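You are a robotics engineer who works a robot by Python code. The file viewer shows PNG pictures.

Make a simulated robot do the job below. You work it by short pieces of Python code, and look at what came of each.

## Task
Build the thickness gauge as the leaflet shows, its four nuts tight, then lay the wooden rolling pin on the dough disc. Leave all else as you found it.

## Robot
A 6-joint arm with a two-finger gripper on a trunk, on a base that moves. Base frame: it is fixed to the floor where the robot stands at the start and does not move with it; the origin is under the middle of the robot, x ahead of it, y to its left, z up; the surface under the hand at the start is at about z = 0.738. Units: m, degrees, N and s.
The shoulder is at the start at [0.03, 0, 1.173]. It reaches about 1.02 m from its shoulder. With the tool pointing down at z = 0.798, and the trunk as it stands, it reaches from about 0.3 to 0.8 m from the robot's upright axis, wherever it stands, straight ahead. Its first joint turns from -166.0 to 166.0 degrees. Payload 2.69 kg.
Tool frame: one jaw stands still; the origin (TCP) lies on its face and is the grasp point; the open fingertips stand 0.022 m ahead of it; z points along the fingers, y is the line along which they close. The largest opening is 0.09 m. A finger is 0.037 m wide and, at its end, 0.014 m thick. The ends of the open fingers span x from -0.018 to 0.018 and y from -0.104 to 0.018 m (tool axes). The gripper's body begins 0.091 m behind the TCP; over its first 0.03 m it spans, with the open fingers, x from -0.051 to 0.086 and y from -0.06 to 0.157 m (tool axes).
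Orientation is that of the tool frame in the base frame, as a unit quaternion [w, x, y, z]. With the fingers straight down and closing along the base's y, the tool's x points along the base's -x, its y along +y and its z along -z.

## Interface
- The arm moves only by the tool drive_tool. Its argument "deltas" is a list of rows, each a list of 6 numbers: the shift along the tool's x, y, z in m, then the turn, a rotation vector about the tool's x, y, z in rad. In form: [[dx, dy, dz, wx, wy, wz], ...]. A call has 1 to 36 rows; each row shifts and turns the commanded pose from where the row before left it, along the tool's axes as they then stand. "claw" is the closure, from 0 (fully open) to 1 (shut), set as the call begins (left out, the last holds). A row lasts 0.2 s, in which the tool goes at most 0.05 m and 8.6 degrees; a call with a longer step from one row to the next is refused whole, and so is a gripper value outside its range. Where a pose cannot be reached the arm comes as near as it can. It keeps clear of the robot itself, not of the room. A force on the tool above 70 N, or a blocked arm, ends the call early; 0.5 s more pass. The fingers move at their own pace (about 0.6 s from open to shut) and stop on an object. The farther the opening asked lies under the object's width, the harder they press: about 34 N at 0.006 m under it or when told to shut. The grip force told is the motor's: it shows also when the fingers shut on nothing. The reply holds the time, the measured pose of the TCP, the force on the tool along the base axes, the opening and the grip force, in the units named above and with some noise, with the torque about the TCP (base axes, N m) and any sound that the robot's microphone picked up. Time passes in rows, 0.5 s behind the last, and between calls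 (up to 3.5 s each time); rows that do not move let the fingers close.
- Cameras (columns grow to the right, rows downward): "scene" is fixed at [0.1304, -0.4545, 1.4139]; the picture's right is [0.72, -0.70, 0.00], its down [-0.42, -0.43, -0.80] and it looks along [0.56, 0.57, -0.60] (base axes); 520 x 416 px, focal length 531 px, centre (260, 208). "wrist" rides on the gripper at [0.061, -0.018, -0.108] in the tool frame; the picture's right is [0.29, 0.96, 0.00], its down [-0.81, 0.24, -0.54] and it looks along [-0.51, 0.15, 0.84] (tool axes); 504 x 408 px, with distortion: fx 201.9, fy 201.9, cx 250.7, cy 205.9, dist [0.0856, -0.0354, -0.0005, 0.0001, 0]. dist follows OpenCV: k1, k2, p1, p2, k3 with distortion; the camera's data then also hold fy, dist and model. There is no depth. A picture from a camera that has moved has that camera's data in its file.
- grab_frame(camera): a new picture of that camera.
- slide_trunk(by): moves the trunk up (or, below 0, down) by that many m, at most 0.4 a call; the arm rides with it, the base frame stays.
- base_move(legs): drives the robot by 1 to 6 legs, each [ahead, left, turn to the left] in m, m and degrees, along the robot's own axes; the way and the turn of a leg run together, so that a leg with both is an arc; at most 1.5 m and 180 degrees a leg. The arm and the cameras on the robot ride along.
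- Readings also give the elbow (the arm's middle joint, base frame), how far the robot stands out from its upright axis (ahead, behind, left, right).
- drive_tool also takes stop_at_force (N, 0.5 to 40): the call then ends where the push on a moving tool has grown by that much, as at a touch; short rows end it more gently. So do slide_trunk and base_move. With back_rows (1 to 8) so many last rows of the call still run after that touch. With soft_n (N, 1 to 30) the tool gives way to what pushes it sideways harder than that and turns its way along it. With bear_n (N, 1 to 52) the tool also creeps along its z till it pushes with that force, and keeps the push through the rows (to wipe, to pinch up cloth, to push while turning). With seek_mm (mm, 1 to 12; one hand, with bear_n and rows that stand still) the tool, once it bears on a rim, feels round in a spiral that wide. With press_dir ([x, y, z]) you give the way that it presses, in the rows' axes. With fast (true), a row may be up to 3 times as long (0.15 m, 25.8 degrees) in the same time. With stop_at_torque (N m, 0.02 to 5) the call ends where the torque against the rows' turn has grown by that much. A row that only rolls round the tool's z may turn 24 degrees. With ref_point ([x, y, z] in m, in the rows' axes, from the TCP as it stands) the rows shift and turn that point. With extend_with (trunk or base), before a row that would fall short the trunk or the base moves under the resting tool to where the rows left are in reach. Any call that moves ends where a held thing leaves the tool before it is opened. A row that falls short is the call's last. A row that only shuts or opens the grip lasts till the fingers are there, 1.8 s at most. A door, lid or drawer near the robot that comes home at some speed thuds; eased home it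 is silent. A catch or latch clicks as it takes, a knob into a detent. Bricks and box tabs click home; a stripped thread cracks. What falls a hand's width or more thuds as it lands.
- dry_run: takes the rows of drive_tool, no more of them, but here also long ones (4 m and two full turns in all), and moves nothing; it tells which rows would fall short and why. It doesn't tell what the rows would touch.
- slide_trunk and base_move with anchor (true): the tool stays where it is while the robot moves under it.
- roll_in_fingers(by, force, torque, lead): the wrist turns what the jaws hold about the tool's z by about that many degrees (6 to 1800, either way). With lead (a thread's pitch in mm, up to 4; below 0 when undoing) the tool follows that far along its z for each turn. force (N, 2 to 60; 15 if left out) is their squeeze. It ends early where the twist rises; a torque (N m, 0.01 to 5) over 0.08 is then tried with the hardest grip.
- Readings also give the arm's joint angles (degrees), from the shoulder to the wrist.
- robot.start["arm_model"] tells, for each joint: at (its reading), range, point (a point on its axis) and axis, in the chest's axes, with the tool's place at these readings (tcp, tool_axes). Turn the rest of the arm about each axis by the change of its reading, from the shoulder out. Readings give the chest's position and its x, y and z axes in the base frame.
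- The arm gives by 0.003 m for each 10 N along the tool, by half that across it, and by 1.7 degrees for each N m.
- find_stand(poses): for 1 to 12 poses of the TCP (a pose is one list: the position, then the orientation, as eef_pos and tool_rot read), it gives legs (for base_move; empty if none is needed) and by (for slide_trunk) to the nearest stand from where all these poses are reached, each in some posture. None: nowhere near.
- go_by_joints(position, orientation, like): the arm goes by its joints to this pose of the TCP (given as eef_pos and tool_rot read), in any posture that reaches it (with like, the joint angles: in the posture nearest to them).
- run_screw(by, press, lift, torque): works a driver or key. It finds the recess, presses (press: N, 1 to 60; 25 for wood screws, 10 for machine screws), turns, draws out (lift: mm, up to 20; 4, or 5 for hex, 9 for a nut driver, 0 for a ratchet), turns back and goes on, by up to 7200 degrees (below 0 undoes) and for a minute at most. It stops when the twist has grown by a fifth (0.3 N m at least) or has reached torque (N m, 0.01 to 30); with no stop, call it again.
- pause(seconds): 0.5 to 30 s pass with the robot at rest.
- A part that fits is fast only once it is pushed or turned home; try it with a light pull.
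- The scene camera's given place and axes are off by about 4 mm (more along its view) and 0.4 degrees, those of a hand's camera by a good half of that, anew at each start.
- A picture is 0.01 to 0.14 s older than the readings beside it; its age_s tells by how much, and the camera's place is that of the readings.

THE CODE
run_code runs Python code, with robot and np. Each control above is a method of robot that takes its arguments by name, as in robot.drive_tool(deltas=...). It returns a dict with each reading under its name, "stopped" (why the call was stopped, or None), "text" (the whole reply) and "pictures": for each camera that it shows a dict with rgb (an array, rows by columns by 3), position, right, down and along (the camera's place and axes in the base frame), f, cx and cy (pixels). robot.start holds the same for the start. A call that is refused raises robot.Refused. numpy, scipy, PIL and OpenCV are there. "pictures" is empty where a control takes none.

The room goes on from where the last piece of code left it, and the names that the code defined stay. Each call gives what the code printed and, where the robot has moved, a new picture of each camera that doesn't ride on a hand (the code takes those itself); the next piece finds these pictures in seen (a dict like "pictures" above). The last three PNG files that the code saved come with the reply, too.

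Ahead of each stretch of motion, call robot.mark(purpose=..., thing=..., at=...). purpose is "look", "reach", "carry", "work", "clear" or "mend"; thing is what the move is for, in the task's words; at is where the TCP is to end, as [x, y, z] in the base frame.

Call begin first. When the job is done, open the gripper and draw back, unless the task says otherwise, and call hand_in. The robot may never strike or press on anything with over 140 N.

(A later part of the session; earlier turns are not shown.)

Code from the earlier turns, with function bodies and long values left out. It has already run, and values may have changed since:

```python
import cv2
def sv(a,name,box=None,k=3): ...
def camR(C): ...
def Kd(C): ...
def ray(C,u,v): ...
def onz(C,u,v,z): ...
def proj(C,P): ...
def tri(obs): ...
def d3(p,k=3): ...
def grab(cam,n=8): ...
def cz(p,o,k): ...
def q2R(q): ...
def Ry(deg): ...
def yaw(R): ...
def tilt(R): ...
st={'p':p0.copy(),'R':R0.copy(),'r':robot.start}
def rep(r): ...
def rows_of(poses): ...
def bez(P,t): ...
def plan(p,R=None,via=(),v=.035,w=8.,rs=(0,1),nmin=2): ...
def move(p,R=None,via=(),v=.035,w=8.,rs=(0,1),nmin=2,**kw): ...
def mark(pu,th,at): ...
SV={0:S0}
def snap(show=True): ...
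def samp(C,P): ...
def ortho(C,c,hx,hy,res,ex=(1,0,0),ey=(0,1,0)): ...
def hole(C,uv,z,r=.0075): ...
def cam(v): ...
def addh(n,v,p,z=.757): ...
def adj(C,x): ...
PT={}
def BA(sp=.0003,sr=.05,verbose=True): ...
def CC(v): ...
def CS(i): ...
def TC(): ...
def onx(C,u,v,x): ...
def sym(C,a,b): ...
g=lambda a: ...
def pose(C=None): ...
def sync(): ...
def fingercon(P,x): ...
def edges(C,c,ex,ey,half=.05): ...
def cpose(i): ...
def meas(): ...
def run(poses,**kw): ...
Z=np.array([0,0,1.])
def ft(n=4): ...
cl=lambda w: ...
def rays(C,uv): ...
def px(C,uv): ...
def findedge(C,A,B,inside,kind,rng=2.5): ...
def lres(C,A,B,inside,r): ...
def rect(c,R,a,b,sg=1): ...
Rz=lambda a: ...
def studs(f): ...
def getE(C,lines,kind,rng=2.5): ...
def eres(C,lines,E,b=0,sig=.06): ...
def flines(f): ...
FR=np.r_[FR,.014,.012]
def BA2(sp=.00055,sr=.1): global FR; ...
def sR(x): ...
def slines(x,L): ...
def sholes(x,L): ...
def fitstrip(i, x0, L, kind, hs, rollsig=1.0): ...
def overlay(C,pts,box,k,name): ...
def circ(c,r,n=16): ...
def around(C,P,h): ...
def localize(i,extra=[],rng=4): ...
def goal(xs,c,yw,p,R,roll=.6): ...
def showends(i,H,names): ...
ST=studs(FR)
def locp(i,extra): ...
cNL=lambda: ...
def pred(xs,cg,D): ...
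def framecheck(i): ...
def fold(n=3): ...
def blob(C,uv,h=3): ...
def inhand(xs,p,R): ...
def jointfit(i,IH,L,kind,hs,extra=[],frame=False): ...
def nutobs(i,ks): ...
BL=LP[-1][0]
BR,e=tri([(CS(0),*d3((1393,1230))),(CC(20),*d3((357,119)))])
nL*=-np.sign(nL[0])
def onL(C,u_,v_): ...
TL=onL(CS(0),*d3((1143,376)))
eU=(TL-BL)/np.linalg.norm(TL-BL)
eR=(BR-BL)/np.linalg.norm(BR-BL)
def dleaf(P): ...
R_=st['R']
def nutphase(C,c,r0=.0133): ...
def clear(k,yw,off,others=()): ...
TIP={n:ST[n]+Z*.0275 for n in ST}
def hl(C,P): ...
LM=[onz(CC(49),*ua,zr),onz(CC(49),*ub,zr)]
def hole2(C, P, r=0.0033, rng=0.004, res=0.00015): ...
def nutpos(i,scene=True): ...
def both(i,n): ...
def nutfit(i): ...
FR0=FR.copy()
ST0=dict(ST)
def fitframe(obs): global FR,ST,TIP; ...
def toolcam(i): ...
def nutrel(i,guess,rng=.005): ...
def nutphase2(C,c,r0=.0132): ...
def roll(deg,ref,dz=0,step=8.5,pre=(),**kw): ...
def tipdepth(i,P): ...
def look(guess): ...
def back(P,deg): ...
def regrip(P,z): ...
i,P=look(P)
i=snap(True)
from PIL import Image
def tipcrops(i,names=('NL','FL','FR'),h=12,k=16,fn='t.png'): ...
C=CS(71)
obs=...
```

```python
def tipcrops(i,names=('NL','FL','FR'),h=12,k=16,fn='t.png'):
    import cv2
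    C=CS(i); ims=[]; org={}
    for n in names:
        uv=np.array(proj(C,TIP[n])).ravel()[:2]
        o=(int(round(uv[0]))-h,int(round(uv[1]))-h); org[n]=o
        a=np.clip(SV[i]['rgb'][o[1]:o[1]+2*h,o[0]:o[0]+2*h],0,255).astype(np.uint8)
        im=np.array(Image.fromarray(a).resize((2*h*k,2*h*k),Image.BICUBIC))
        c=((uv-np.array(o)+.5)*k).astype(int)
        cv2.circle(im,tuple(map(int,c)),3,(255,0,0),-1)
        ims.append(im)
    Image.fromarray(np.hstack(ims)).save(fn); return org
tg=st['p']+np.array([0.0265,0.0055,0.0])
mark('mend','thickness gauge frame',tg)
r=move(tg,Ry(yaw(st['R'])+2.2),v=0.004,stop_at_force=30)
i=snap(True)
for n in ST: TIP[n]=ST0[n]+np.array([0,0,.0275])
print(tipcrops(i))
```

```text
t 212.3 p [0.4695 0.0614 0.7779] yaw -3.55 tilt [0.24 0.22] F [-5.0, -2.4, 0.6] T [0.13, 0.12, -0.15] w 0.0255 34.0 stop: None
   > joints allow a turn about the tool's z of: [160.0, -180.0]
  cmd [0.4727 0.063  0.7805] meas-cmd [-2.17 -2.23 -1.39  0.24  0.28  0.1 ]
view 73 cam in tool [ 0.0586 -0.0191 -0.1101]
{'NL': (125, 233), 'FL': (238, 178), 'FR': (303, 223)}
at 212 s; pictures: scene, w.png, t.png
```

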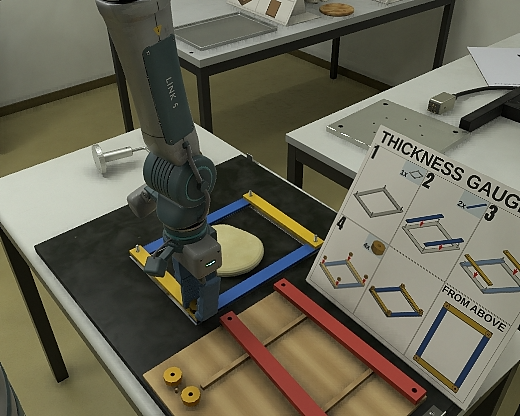

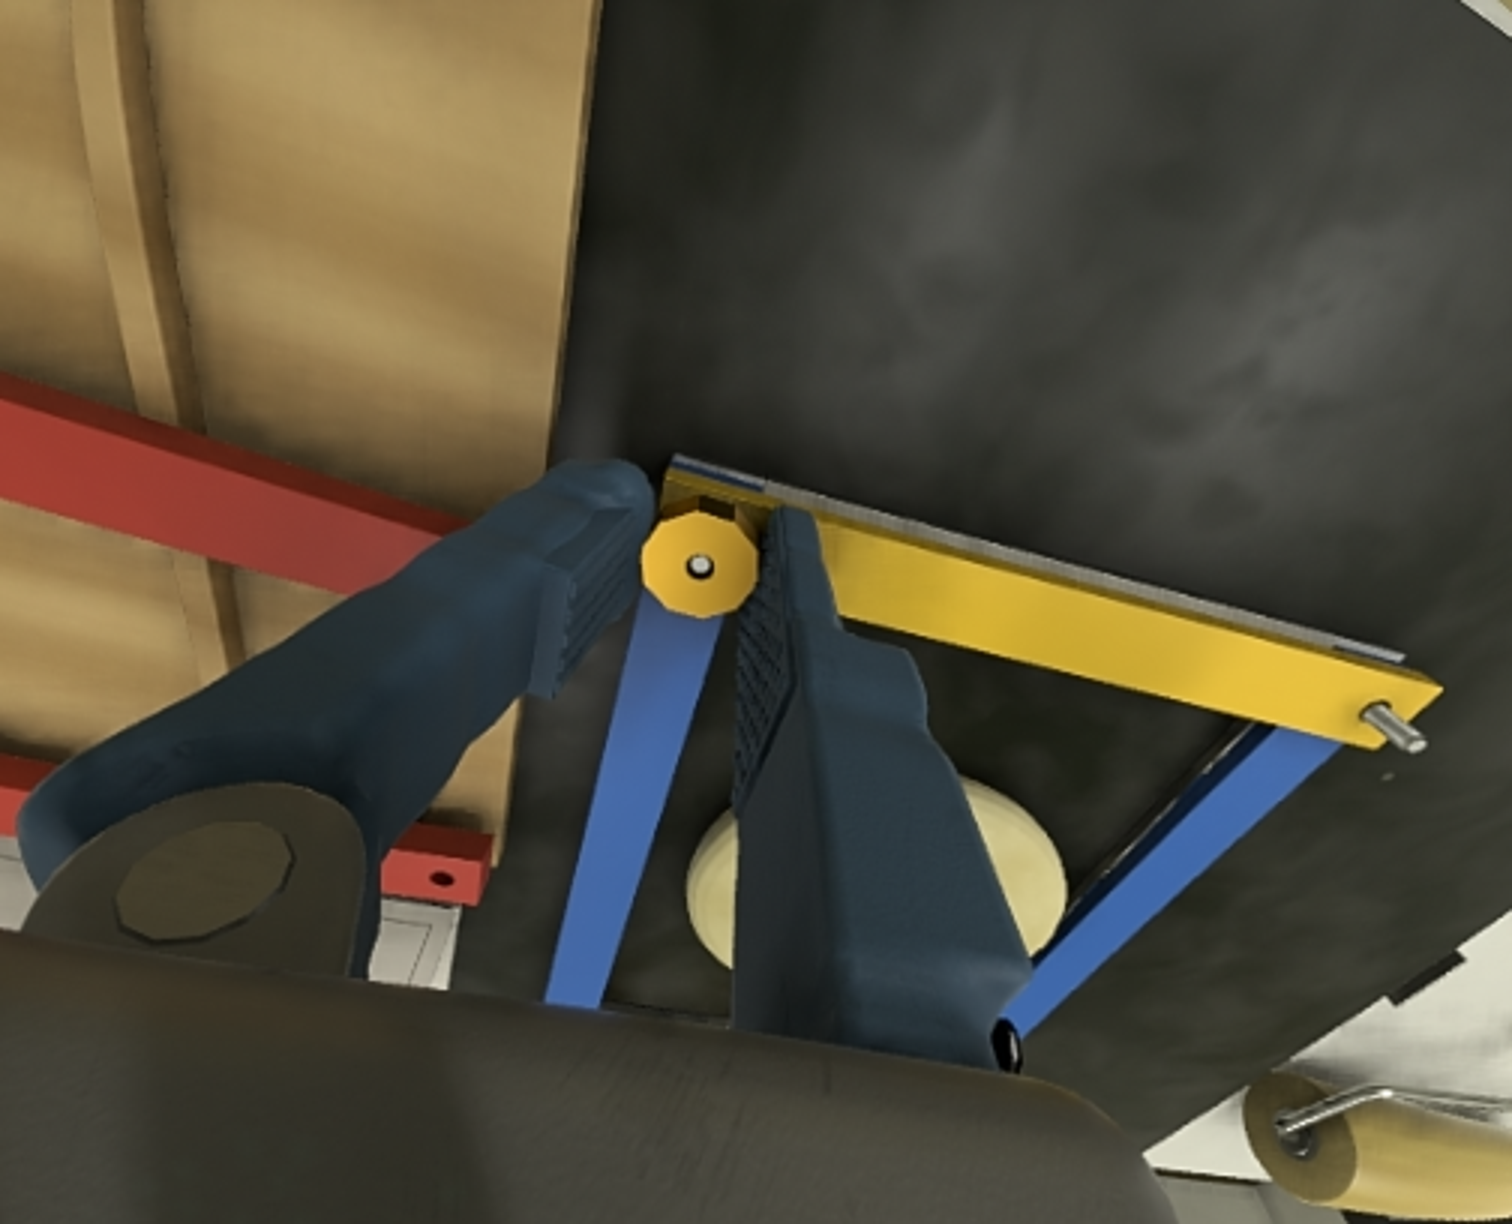

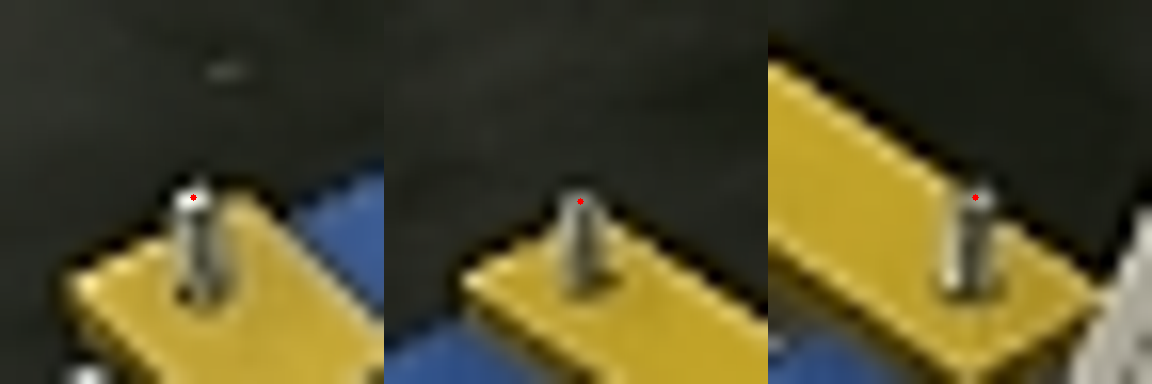

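```python
C=CS(73)
obs=[(C,'NL',cz((193,200),(125,233),16),.5),(C,'FL',cz((579-384,201),(238,178),16),.5),(C,'FR',cz((976-768,199),(303,223),16),.5)]
fitframe(obs); print(FR,ST)
print(nutrel(72,P),nutrel(73,P))
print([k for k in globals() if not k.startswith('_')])
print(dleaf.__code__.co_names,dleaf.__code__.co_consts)
```

```text
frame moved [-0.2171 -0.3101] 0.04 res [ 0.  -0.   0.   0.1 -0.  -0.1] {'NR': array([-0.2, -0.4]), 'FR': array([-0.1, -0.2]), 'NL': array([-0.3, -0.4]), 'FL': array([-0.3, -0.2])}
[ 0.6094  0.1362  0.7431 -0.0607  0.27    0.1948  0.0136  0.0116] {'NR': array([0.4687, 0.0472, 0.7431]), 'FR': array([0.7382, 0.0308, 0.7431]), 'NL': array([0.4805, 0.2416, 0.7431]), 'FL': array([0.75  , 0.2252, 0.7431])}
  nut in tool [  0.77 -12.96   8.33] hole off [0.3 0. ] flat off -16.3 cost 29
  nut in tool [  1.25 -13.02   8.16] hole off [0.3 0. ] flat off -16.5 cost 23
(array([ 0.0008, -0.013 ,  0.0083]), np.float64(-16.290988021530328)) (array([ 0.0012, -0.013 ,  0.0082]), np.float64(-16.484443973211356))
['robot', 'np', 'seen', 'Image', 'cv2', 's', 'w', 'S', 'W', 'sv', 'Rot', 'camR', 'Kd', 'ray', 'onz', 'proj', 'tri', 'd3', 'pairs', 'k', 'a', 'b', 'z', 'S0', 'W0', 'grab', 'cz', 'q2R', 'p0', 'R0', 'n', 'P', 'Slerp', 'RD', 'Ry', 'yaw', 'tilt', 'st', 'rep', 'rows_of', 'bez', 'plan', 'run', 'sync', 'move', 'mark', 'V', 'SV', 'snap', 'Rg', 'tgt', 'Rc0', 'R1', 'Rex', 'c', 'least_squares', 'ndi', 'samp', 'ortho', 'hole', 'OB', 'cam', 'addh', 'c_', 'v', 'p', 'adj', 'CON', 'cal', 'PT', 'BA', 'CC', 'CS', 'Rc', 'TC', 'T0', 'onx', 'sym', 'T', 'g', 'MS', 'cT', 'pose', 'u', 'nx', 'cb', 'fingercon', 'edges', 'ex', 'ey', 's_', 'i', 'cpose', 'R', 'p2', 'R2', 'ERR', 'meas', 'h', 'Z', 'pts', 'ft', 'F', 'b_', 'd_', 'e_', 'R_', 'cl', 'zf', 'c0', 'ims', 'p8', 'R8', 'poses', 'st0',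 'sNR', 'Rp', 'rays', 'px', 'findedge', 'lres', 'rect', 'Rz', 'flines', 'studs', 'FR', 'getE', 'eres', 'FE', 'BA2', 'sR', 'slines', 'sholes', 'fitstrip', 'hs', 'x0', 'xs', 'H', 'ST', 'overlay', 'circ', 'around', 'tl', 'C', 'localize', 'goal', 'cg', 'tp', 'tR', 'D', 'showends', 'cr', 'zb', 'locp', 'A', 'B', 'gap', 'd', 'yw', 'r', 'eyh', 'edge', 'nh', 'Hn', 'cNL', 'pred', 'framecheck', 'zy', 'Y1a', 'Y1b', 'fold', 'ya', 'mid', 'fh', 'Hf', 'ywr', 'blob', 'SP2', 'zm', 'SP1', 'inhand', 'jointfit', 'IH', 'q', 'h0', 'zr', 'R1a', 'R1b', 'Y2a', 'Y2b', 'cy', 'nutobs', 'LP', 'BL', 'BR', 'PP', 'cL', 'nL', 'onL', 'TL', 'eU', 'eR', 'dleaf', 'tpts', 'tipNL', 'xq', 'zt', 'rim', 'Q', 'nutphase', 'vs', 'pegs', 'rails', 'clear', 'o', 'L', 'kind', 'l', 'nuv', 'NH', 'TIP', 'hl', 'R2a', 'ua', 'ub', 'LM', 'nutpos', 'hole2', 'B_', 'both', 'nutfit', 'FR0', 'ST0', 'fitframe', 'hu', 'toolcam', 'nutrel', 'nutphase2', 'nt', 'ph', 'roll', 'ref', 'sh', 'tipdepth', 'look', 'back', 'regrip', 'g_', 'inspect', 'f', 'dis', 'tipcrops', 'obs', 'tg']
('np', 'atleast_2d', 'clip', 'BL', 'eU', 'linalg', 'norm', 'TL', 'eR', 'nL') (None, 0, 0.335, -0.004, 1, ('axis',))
at 212 s; pictures: none, as the robot has not moved
```

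```python
def box(x,y,z,n=6):
    return np.array(np.meshgrid(np.linspace(*x,n),np.linspace(*y,n),np.linspace(*z,n))).reshape(3,-1).T
GM={'motor':box((-.026,.026),(-.062,0),(-.135,-.088)),
    'cam':box((.04,.086),(-.045,.012),(-.135,-.091)),
    'brk':box((-.051,0),(-.03,.03),(-.135,-.091)),
    'body':box((-.045,.045),(0.03,.157),(-.16,-.091)),
    'fing':box((-.018,.018),(-.06,.018),(-.09,.02))}
print(BL,BR,TL,eU,eR,nL)
def clr(p,R): return {k:round(float(dleaf(p+v@R.T).min())*1000) for k,v in GM.items()}
for yw in range(-130,61,10):
    R=Ry(yw); p=np.r_[ST['FR'][:2],.7802]+R[:,1]*.0132
    print(yw,clr(p,R))
sv(SV[73]['rgb'],'s.png',(100,100,300,340),5)
```

```text
[ 0.6582 -0.0182  0.7425] [ 0.6241 -0.3439  0.7466] [ 0.8058 -0.033   1.0007] [ 0.4957 -0.0496  0.8671] [-0.1043 -0.9945  0.0124] [-0.8603  0.0931  0.5012]
-130 {'motor': 28, 'cam': 77, 'brk': 1, 'body': 1, 'fing': 27}
-120 {'motor': 28, 'cam': 83, 'brk': 1, 'body': 2, 'fing': 32}
-110 {'motor': 28, 'cam': 89, 'brk': 2, 'body': 2, 'fing': 36}
-100 {'motor': 30, 'cam': 95, 'brk': 4, 'body': 9, 'fing': 39}
-90 {'motor': 30, 'cam': 96, 'brk': 6, 'body': 17, 'fing': 34}
-80 {'motor': 28, 'cam': 93, 'brk': 3, 'body': 27, 'fing': 27}
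-70 {'motor': 24, 'cam': 88, 'brk': 4, 'body': 37, 'fing': 20}
-60 {'motor': 18, 'cam': 82, 'brk': 6, 'body': 48, 'fing': 15}
-50 {'motor': 12, 'cam': 76, 'brk': 9, 'body': 59, 'fing': 11}
-40 {'motor': 4, 'cam': 69, 'brk': 14, 'body': 69, 'fing': 8}
-30 {'motor': 2, 'cam': 61, 'brk': 22, 'body': 79, 'fing': 7}
-20 {'motor': 3, 'cam': 53, 'brk': 31, 'body': 88, 'fing': 7}
-10 {'motor': 6, 'cam': 46, 'brk': 38, 'body': 97, 'fing': 10}
0 {'motor': 8, 'cam': 38, 'brk': 40, 'body': 99, 'fing': 8}
10 {'motor': 6, 'cam': 30, 'brk': 41, 'body': 96, 'fing': 7}
20 {'motor': 2, 'cam': 21, 'brk': 42, 'body': 91, 'fing': 7}
30 {'motor': 2, 'cam': 14, 'brk': 43, 'body': 84, 'fing': 12}
40 {'motor': 4, 'cam': 7, 'brk': 45, 'body': 76, 'fing': 19}
50 {'motor': 8, 'cam': 1, 'brk': 47, 'body': 68, 'fing': 27}
60 {'motor': 14, 'cam': 1, 'brk': 50, 'body': 60, 'fing': 32}
at 212 s; pictures: s.png
```

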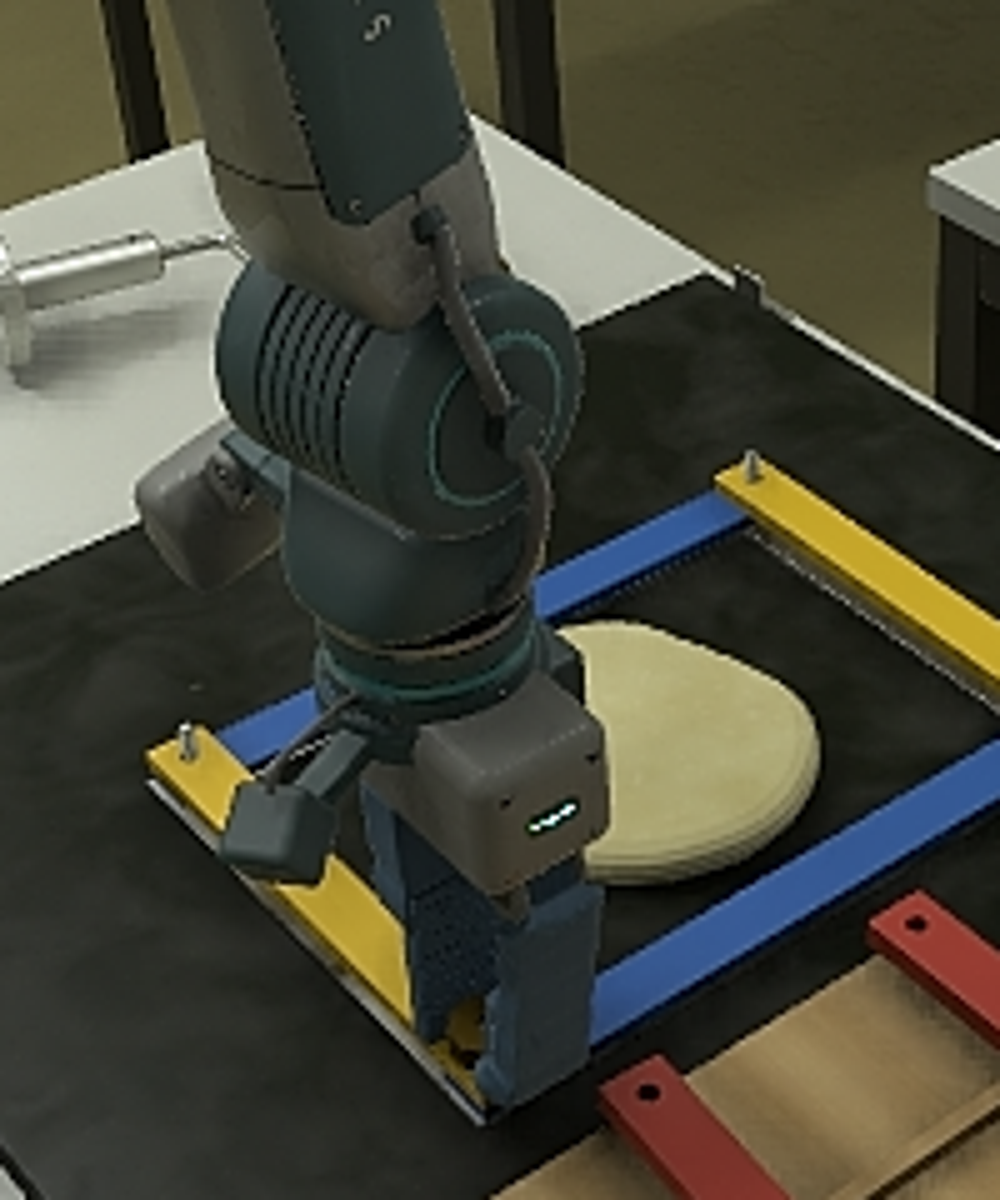

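```python
am=robot.start['arm_model']
print(am if not isinstance(am,dict) else {k:v for k,v in am.items()})
print({k:v for k,v in r.items() if k not in('pictures',)} if isinstance(r,dict) else r)
```

```text
{'at': [2.73, 40.93, 0.0, 112.68, 0.0, 26.26, -2.74], 'range': [[-164.0, 164.0], [-84.0, 118.0], [0.0, 0.0], [2.0, 147.0], [-164.0, 164.0], [-115.0, 115.0], [-172.0, 172.0]], 'point': [[0.0267, 0.0001, -0.1724], [0.0262, 0.0002, 0.0008], [0.1055, -0.0036, 0.0929], [0.3205, -0.0139, 0.2822], [0.4094, -0.0181, 0.1928], [0.5232, -0.0236, -0.0349], [0.5235, -0.0236, -0.1049]], 'axis': [[0.0032, -0.0001, -1.0], [0.0477, 0.9989, 0.0], [0.0, 0.0, 0.0], [0.0477, 0.9989, 0.0], [0.4468, -0.0213, -0.8944], [0.0477, 0.9989, 0.0], [0.0054, -0.0002, -1.0]], 'slides': [False, False, False, False, False, False, False], 'tcp': [0.5245, -0.0236, -0.2729], 'tool_axes': [[-1.0, -0.0001, -0.0054], [-0.0001, 1.0, -0.0002], [0.0054, -0.0002, -1.0]]}
{'stopped': None, 'text': "clock: 212.3\neef_pos: [0.4695, 0.0614, 0.7779]\ntool_rot: [-0.002, 0.031, 1.0, 0.002]\nwrist_force: [-5.0, -2.4, 0.6]\ntorque: [0.13, 0.12, -0.15]\ngripper_width: 0.0255\nfinger_force: 34.0\njoint angles: [-7.8, 53.2, 0.0, 118.4, 2.2, 8.5, 9.2]\nelbow: [0.3761, 0.045, 1.3891]\njoints allow a turn about the tool's z of: [160.0, -180.0]\ntrunk travel left (down, up): [-0.242, 0.298]\nrobot x, y, heading: [0.0003, 0.001, -0.2]\nstands out: [0.543, 0.27, 0.27, 0.27]\nchest position: [0.0031, 0.0003, 1.1727]\nchest axes: [[1.0, 0.0001, -0.0026], [-0.0001, 1.0, -0.0001], [0.0026, 0.0001, 1.0]]", 'clock': 212.3, 'eef_pos': [0.4695, 0.0614, 0.7779], 'tool_rot': [-0.002, 0.031, 1.0, 0.002], 'wrist_force': [-5.0, -2.4, 0.6], 'torque': [0.13, 0.12, -0.15], 'gripper_width': 0.0255, 'finger_force': 34.0, 'joint angles': [-7.8, 53.2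, 0.0, 118.4, 2.2, 8.5, 9.2], 'elbow': [0.3761, 0.045, 1.3891], "joints allow a turn about the tool's z of": [160.0, -180.0], 'trunk travel left (down, up)': [-0.242, 0.298], 'robot x, y, heading': [0.0003, 0.001, -0.2], 'stands out': [0.543, 0.27, 0.27, 0.27], 'chest position': [0.0031, 0.0003, 1.1727], 'chest axes': [[1.0, 0.0001, -0.0026], [-0.0001, 1.0, -0.0001], [0.0026, 0.0001, 1.0]]}
at 212 s; pictures: none, as the robot has not moved
```

```python
p_,R_=cpose(73); C=CS(73)
J5=p_+Z*.238; az=np.radians(7.8); ax=np.array([-np.sin(az),np.cos(az),0]); rd=np.array([np.cos(az),np.sin(az),0])
im=np.array(Image.fromarray(np.clip(SV[73]['rgb'][100:340,100:300],0,255).astype(np.uint8)).resize((1000,1200),Image.BICUBIC))
def dots(Ps,col):
    for q in Ps:
        uv=np.array(proj(C,q)).ravel()[:2]; cv2.circle(im,tuple(map(int,(uv-100+.5)*5)),2,col,-1)
th=np.linspace(0,2*np.pi,60)
for s_,rr in((-.042,.04),(0,.047),(.042,.04)):
    dots([J5+ax*s_+rr*(np.cos(t)*rd+np.sin(t)*Z) for t in th],(255,0,0))
for k,col in(('motor',(0,255,0)),('cam',(255,255,0)),('brk',(0,255,255)),('body',(255,0,255))):
    dots(p_+GM[k]@R_.T,col)
Image.fromarray(im).save('s.png')
```

```text
Traceback (most recent call last):
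  File "code93", line 1, in <module>
    p_,R_=cpose(73); C=CS(73)
          ~~~~~^^^^
  File "code13", line 6, in cpose
    C=adj(V[i],cal['v'][i]);return pose(C)
               ~~~~~~~~^^^
KeyError: 73
at 212 s; pictures: none, as the robot has not moved
```

```python
p_,R_=np.array([.4705,.0605,.7798]),Ry(-3.6); C=CS(73)
J5=p_+Z*.238; az=np.radians(7.8); ax=np.array([-np.sin(az),np.cos(az),0]); rd=np.array([np.cos(az),np.sin(az),0])
im=np.array(Image.fromarray(np.clip(SV[73]['rgb'][100:340,100:300],0,255).astype(np.uint8)).resize((1000,1200),Image.BICUBIC))
def dots(Ps,col):
    for q in Ps:
        uv=np.array(proj(C,q)).ravel()[:2]; cv2.circle(im,tuple(map(int,(uv-100+.5)*5)),2,col,-1)
th=np.linspace(0,2*np.pi,60)
for s_,rr in((-.042,.04),(0,.047),(.042,.04)):
    dots([J5+ax*s_+rr*(np.cos(t)*rd+np.sin(t)*Z) for t in th],(255,0,0))
for k,col in(('motor',(0,255,0)),('cam',(255,255,0)),('brk',(0,255,255)),('body',(255,0,255))):
    dots(p_+GM[k]@R_.T,col)
Image.fromarray(im).save('s.png')
```

```text
at 212 s; pictures: s.png
```

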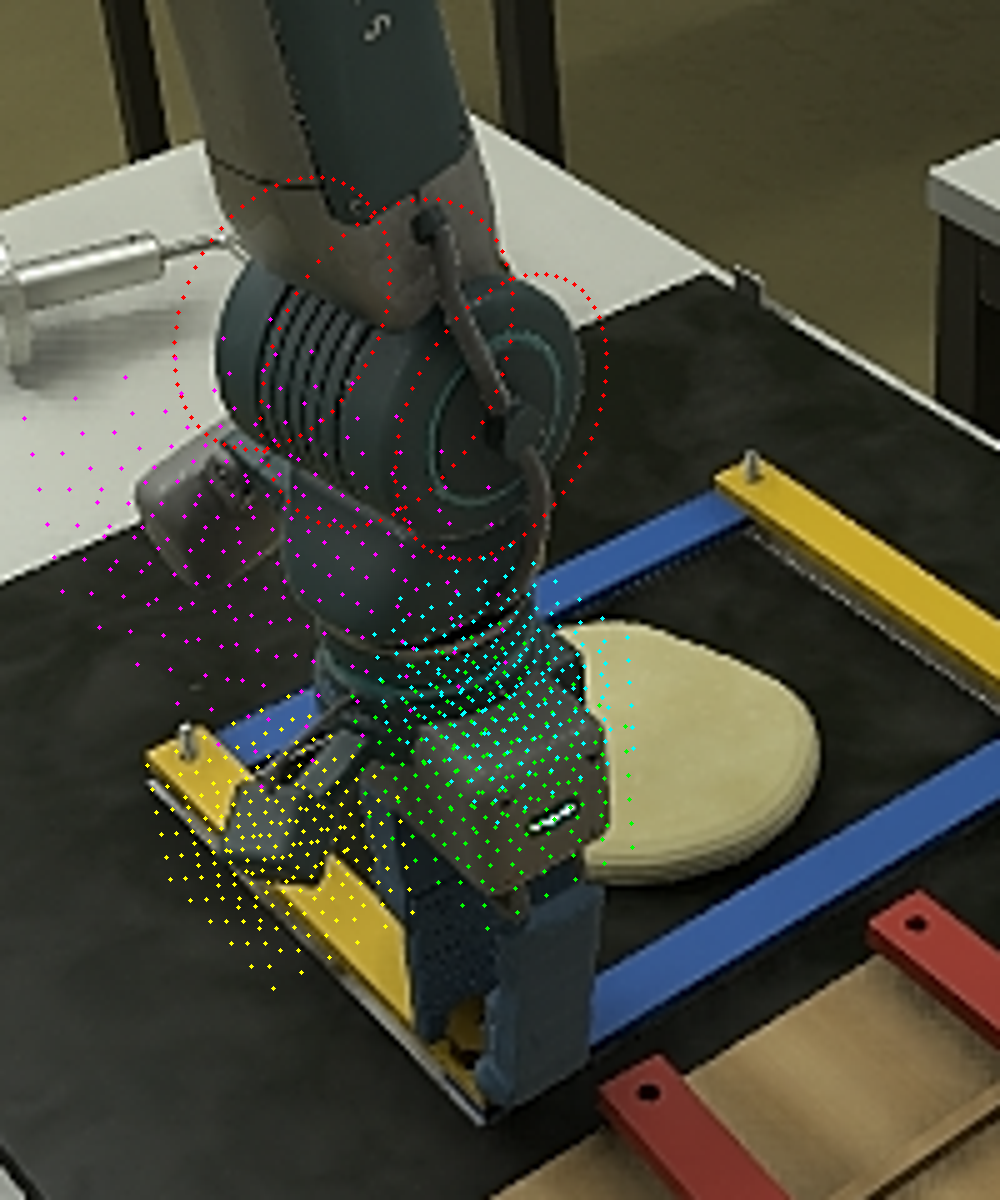

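```python
Rg=Ry(77.5); tg=np.r_[PT['n1'][:2],.795]+Rg[:,1]*.0143
print(clear('n1',77.5,0,('n2',)))
p0_,R0_=st['p'].copy(),st['R'].copy()
pa=p0_+np.array([-.0015,0,0])
mark('clear','nut',pa+Z*.022)
run([(pa,R0_),(pa,R0_),(pa+Z*.008,R0_),(pa+Z*.022,R0_)],claw=cl(.031))
mark('reach','nut',tg)
move(tg,Rg,via=[pa+np.array([-.03,0,.04]),tg+Z*.025],v=.025)
i=snap(True)
```

```text
Traceback (most recent call last):
  File "code95", line 2, in <module>
    print(clear('n1',77.5,0,('n2',)))
          ~~~~~^^^^^^^^^^^^^^^^^^^^^
  File "code68", line 14, in clear
    R=Ry(yw)[:2,:2];c=PT['n%d'%k][:2];m=1
                         ~~~~~^~
TypeError: %d format: a real number is required, not str
at 212 s; pictures: none, as the robot has not moved
```

```python
print(clear(1,77.5,0,(2,)))
p0_,R0_=st['p'].copy(),st['R'].copy()
pa=p0_+np.array([-.0015,0,0])
mark('clear','nut',pa+Z*.022)
run([(pa,R0_),(pa,R0_),(pa+Z*.008,R0_),(pa+Z*.022,R0_)],claw=cl(.031))
mark('reach','nut',tg)
move(tg,Rg,via=[pa+np.array([-.03,0,.04]),tg+Z*.025],v=.025)
i=snap(True)
```

```text
0.006745146114732298
t 213.5 p [0.4699 0.0613 0.8019] yaw -3.44 tilt [ 0.45 -0.13] F [-1.1, 0.2, 0.6] T [0.0, 0.02, -0.04] w 0.0308 0.1 stop: None
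   > joints allow a turn about the tool's z of: [160.0, -180.0]
  cmd [0.4712 0.063  0.8025] meas-cmd [-0.23 -1.75 -0.24  0.33 -0.17  0.28]
t 216.9 p [ 0.3512 -0.0252  0.7932] yaw 77.98 tilt [ 0.56 -0.14] F [-0.2, 0.1, 0.0] T [0.02, 0.0, 0.03] w 0.0308 0.1 stop: None
   > joints allow a turn about the tool's z of: [250.0, -90.0]
  cmd [ 0.3498 -0.023   0.795 ] meas-cmd [ 1.32 -1.57 -1.84  0.32 -0.36  0.44]
view 74 cam in tool [ 0.0593 -0.0171 -0.1078]
at 217 s; pictures: scene, w.png
```

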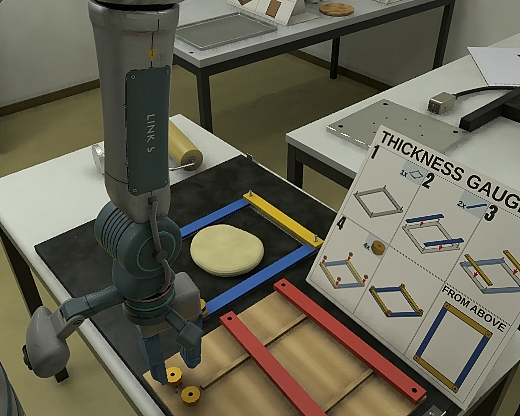

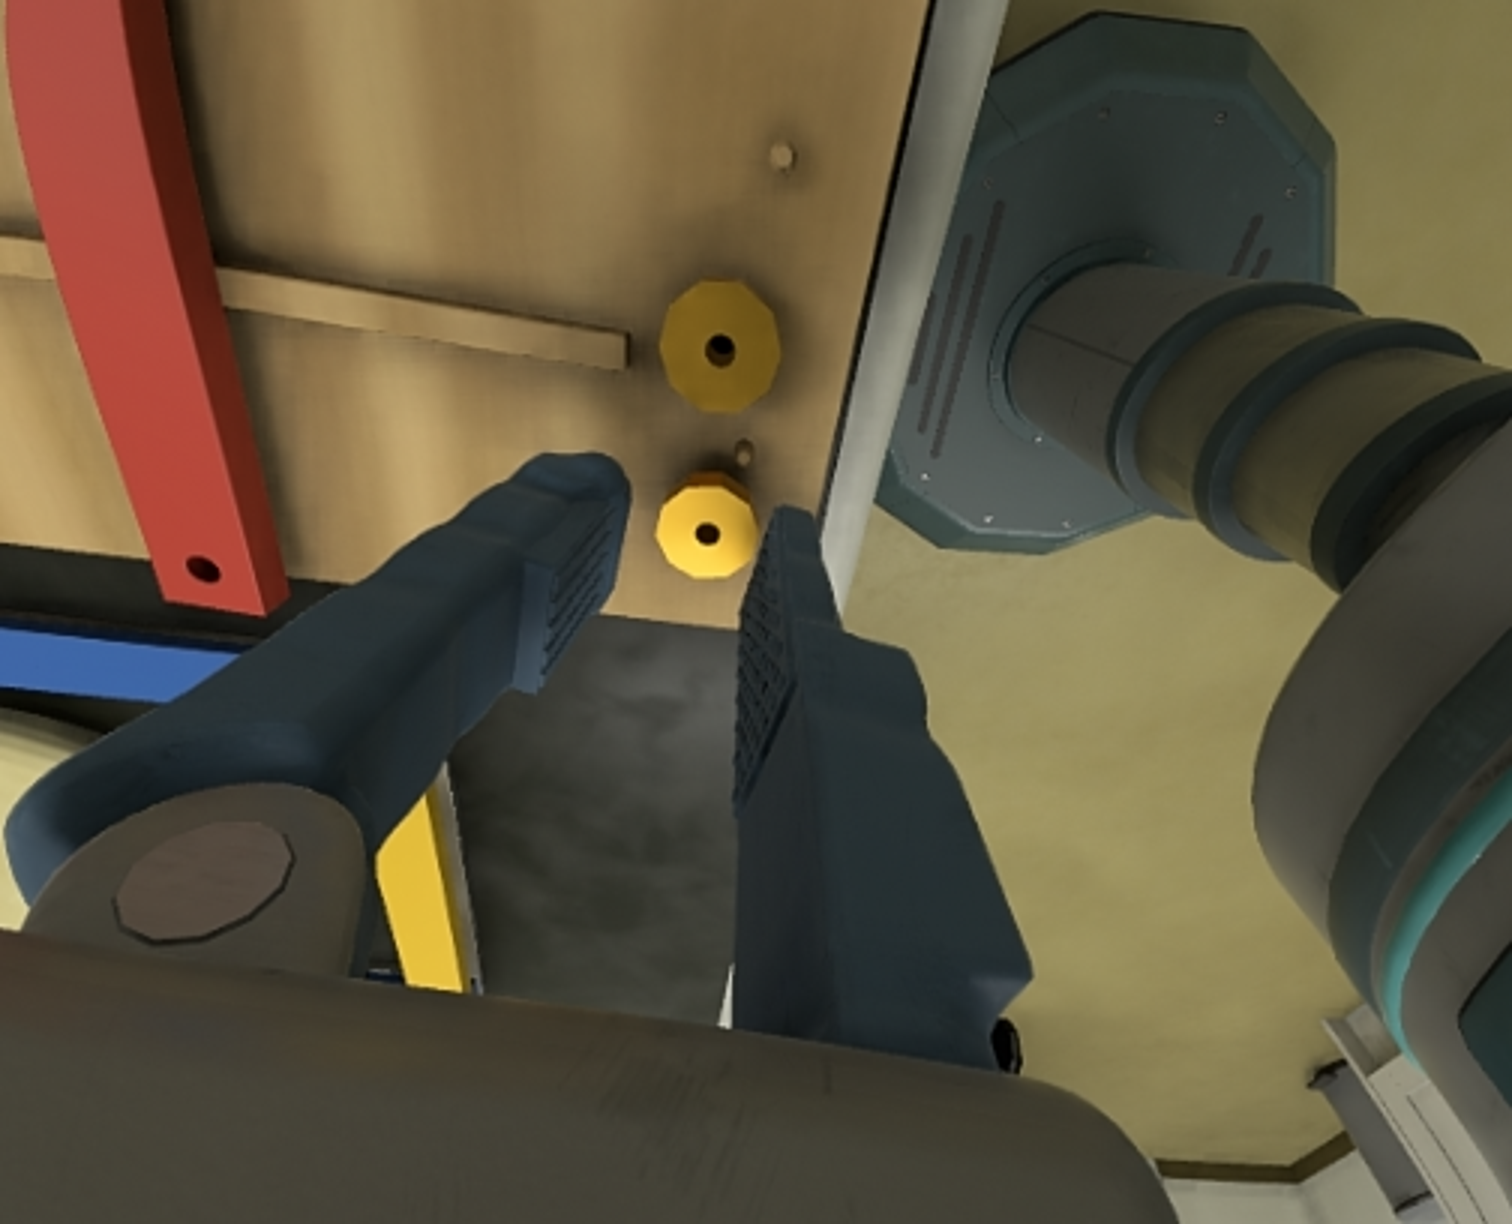

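```python
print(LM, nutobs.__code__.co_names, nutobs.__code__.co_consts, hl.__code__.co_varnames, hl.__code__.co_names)
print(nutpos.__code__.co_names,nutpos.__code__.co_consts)
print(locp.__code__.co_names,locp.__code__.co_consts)
C=CC(74)
for k,px_ in (('n1',(706,533)),('n2',(720,348))):
    q=onz(C,*d3(px_),.761); print(k,q,PT[k], hole2(C,q))
print(nutrel(74,np.array([0,-.0143,.034])))
```

```text
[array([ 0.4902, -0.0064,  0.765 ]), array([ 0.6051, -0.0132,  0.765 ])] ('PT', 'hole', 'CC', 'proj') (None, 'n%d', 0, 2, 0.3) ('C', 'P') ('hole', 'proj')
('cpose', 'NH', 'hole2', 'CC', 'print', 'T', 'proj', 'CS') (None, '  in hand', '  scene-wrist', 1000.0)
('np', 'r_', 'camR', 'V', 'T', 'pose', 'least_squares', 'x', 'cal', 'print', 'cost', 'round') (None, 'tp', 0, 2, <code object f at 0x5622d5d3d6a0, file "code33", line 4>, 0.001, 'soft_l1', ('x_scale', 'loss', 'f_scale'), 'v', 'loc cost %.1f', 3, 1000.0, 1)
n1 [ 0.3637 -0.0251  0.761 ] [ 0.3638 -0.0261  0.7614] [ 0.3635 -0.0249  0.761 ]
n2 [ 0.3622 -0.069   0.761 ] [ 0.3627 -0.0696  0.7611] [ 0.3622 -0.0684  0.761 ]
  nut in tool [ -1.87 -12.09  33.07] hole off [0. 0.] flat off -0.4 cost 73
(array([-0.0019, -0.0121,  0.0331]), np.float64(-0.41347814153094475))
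at 217 s; pictures: none, as the robot has not moved
```

```python
def locn(i,ks,reds=(0,)):
    C=CC(i); ex_=[]
    for k in ks:
        q=hole2(C,PT[k]); ex_.append((PT[k],np.array(proj(C,q)).ravel()[:2],.3))
    for j in reds:
        ex_.append((LM[j],np.array(hl(C,LM[j])).ravel()[:2],.5))
    locp(i,ex_); return cpose(i)
pc,Rc_=locn(74,['n1','n2'])
print(pc,yaw(Rc_),tilt(Rc_),'cmd',st['p'],'nut in tool',Rc_.T@(PT['n1']-pc))
```

```text
loc cost 0.6 [-0.3 -0.3 -0.5]
[ 0.3515 -0.0251  0.7934] 77.96390209083478 [ 0.3067 -0.3952] cmd [ 0.3498 -0.023   0.795 ] nut in tool [-0.0013 -0.012   0.032 ]
at 217 s; pictures: none, as the robot has not moved
```

```python
d_=Rc_@np.array([-.0014,.0023,0])-Z*(pc[2]-.7683)
p0_=st['p'].copy(); Rk=st['R'].copy(); tg=p0_+d_
mark('reach','nut',tg)
lat=np.r_[d_[:2],0]
r=run([(p0_+lat*.7-Z*.002,Rk),(p0_+lat-Z*.006,Rk),(p0_+lat-Z*.011,Rk),(p0_+lat-Z*.016,Rk),(p0_+lat-Z*.021,Rk),(tg,Rk)],stop_at_force=4)
i=snap(True); P,fl=nutrel(i,np.array([0,-.0143,.0073]))
```

```text
t 218.4 p [ 0.3483 -0.0236  0.7702] yaw 77.82 tilt [ 0.56 -0.14] F [0.1, -0.3, -0.3] T [0.0, 0.01, -0.03] w 0.0308 0.2 stop: None
   > joints allow a turn about the tool's z of: [250.0, -90.0]
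  cmd [ 0.3479 -0.0212  0.7699] meas-cmd [ 0.58 -2.58 -0.5   0.3  -0.31  0.33]
view 75 cam in tool [ 0.0606 -0.018  -0.1063]
  nut in tool [ -1.16 -14.83   9.11] hole off [0.15 0.  ] flat off 0.2 cost 27
at 218 s; pictures: scene, w.png
```

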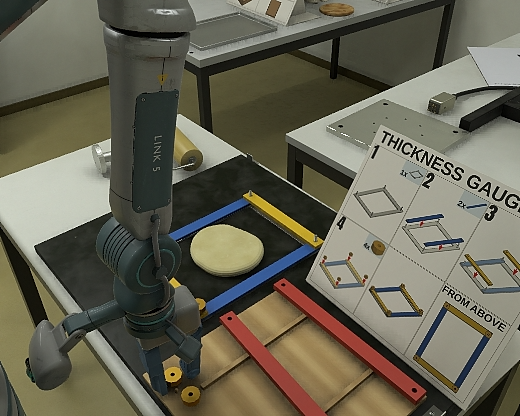

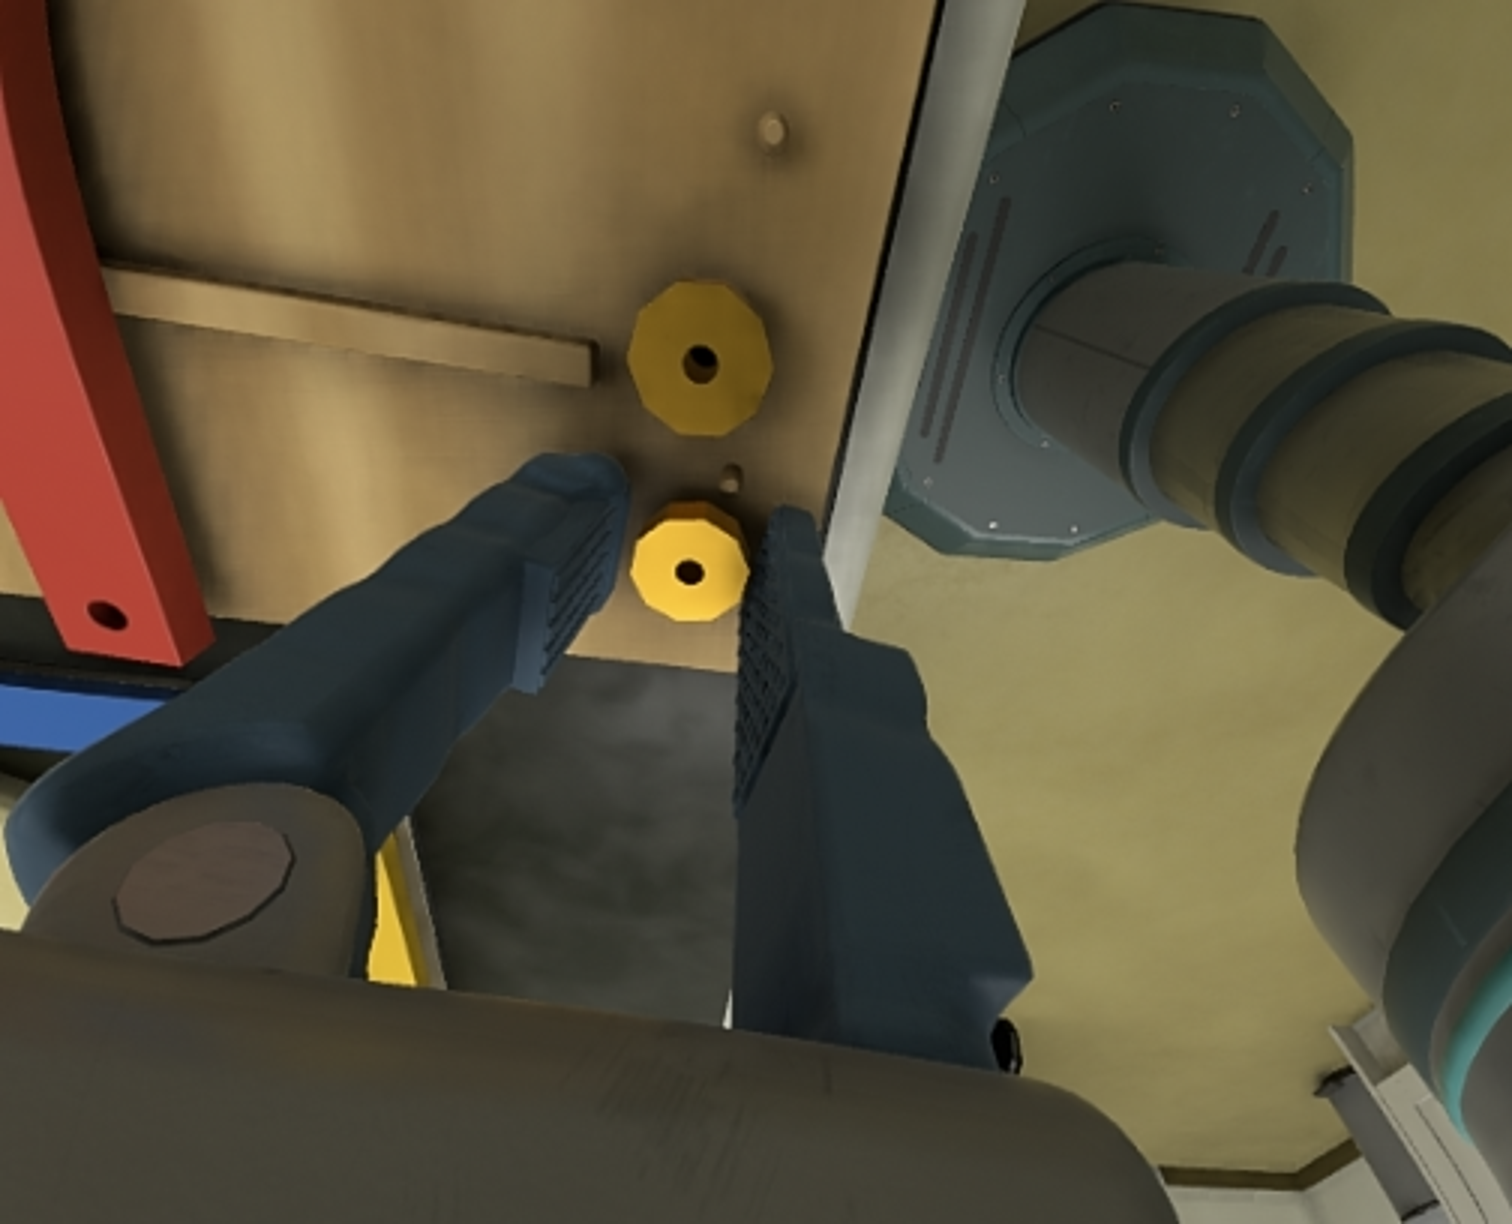

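```python
Rk=st['R'].copy(); tg=st['p']+Rk@np.array([-.001,-.001,.0013])
mark('reach','nut',tg)
r=run([(tg,Rk),(tg,Rk)],claw=cl(.0245))
r=run([(tg,Rk)],claw=cl(.019))
i=snap(True); P,fl=nutrel(i,np.array([0,-.013,.0075]))
```

```text
t 219.0 p [ 0.3502 -0.0225  0.7689] yaw 77.82 tilt [ 0.39 -0.12] F [-0.2, 0.4, 1.2] T [0.0, 0.01, 0.01] w 0.025 1.8 stop: None
   > joints allow a turn about the tool's z of: [250.0, -90.0]
  cmd [ 0.3491 -0.0204  0.7686] meas-cmd [ 1.08 -1.83 -0.31  0.36 -0.22  0.38]
t 219.7 p [ 0.3493 -0.0246  0.7686] yaw 77.82 tilt [ 0.48 -0.05] F [1.1, 0.2, 0.9] T [0.01, -0.01, -0.03] w 0.024 31.9 stop: None
   > mean force: [0.29, -0.28, 0.35]
   > joints allow a turn about the tool's z of: [250.0, -90.0]
  cmd [ 0.3491 -0.0204  0.7686] meas-cmd [ 0.29 -2.94 -0.46  0.36 -0.13  0.39]
view 76 cam in tool [ 0.0581 -0.0175 -0.1068]
  nut in tool [ -0.76 -12.09   7.57] hole off [0. 0.] flat off -4.9 cost 49
at 220 s; pictures: scene, w.png
```

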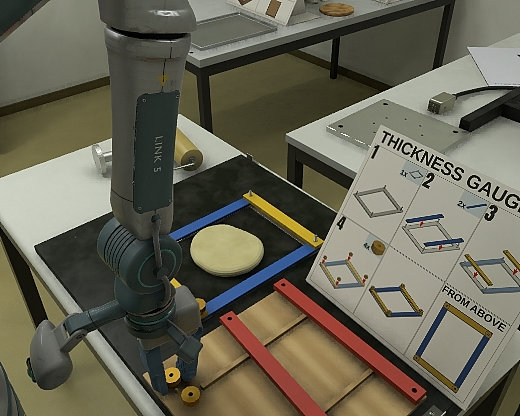

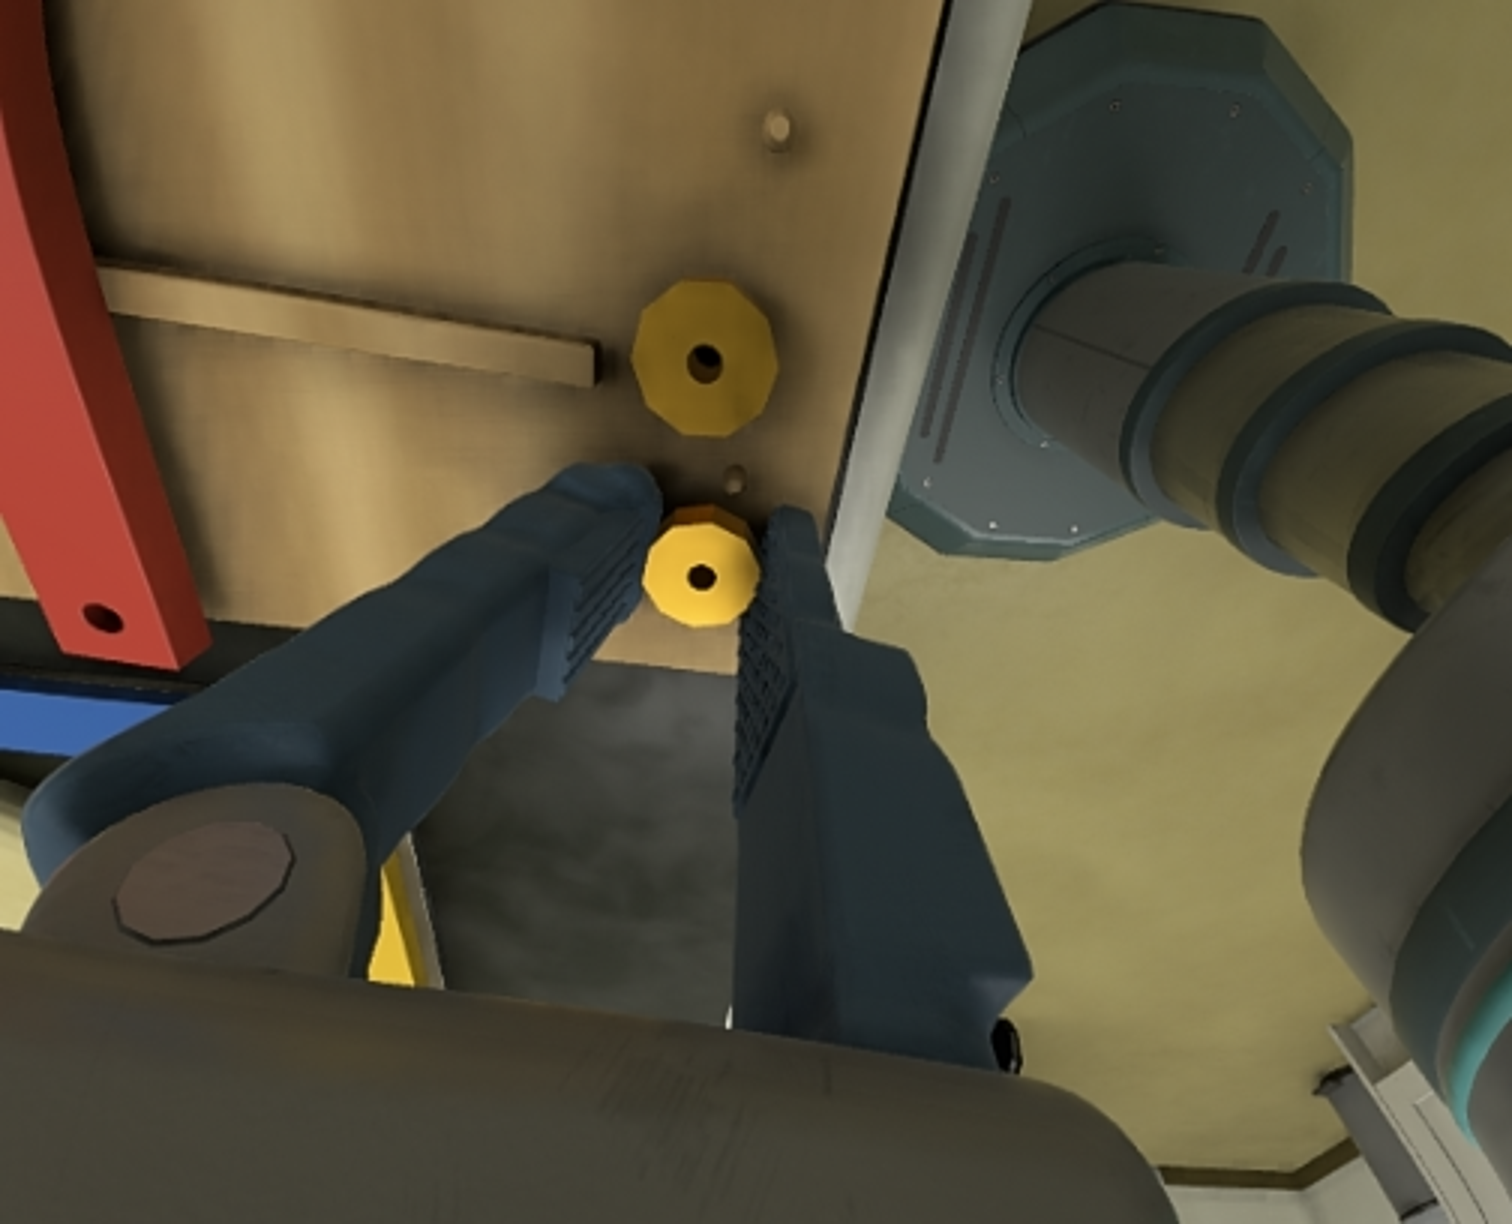

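```python
NH=P.copy()
GM['fing']=box((-.018,.018),(-.0555,.018),(-.09,.02),10)
Rp=Ry(15)
top=TIP['FR']+np.array([0,.010,.036+.015])
tg=top-Rp@NH
p0_=st['p'].copy()
poses=plan(tg,Rp,via=[p0_+Z*.11,np.array([.46,.05,.86]),np.array([.66,.085,.84])],v=.04,rs=(.08,.75))
print(len(poses))
for p_,R_ in poses: print(np.round(p_,3),round(yaw(R_)),clr(p_,R_))
print(robot.dry_run(deltas=rows_of(poses))['text'])
```

```text
14
[ 0.35  -0.02   0.781] 77 {'motor': 273, 'cam': 296, 'brk': 301, 'body': 356, 'fing': 250}
[ 0.355 -0.017  0.805] 77 {'motor': 280, 'cam': 303, 'brk': 307, 'body': 361, 'fing': 248}
[ 0.378 -0.005  0.832] 69 {'motor': 274, 'cam': 303, 'brk': 298, 'body': 350, 'fing': 233}
[0.409 0.009 0.845] 62 {'motor': 254, 'cam': 290, 'brk': 275, 'body': 327, 'fing': 209}
[0.444 0.022 0.851] 54 {'motor': 229, 'cam': 271, 'brk': 247, 'body': 299, 'fing': 183}
[0.479 0.033 0.852] 46 {'motor': 202, 'cam': 249, 'brk': 218, 'body': 270, 'fing': 157}
[0.515 0.043 0.851] 38 {'motor': 174, 'cam': 226, 'brk': 188, 'body': 240, 'fing': 130}
[0.551 0.051 0.849] 31 {'motor': 147, 'cam': 202, 'brk': 159, 'body': 211, 'fing': 103}
[0.588 0.058 0.846] 23 {'motor': 120, 'cam': 176, 'brk': 131, 'body': 184, 'fing': 77}
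[0.625 0.062 0.842] 15 {'motor': 93, 'cam': 151, 'brk': 104, 'body': 159, 'fing': 54}
[0.662 0.063 0.838] 15 {'motor': 65, 'cam': 118, 'brk': 85, 'body': 144, 'fing': 37}
[0.699 0.061 0.834] 15 {'motor': 40, 'cam': 86, 'brk': 72, 'body': 131, 'fing': 25}
[0.723 0.056 0.831] 15 {'motor': 29, 'cam': 64, 'brk': 61, 'body': 120, 'fing': 22}
[0.734 0.052 0.829] 15 {'motor': 22, 'cam': 52, 'brk': 53, 'body': 112, 'fing': 19}
would fall short: row 4 (row 4: the arm can't take that pose from this posture; short by 0.038 m and 8.0 degrees; another posture of the arm reaches the last pose; with extend_with the robot looks for a place from which the rows are in reach)
at 220 s; pictures: scene
```

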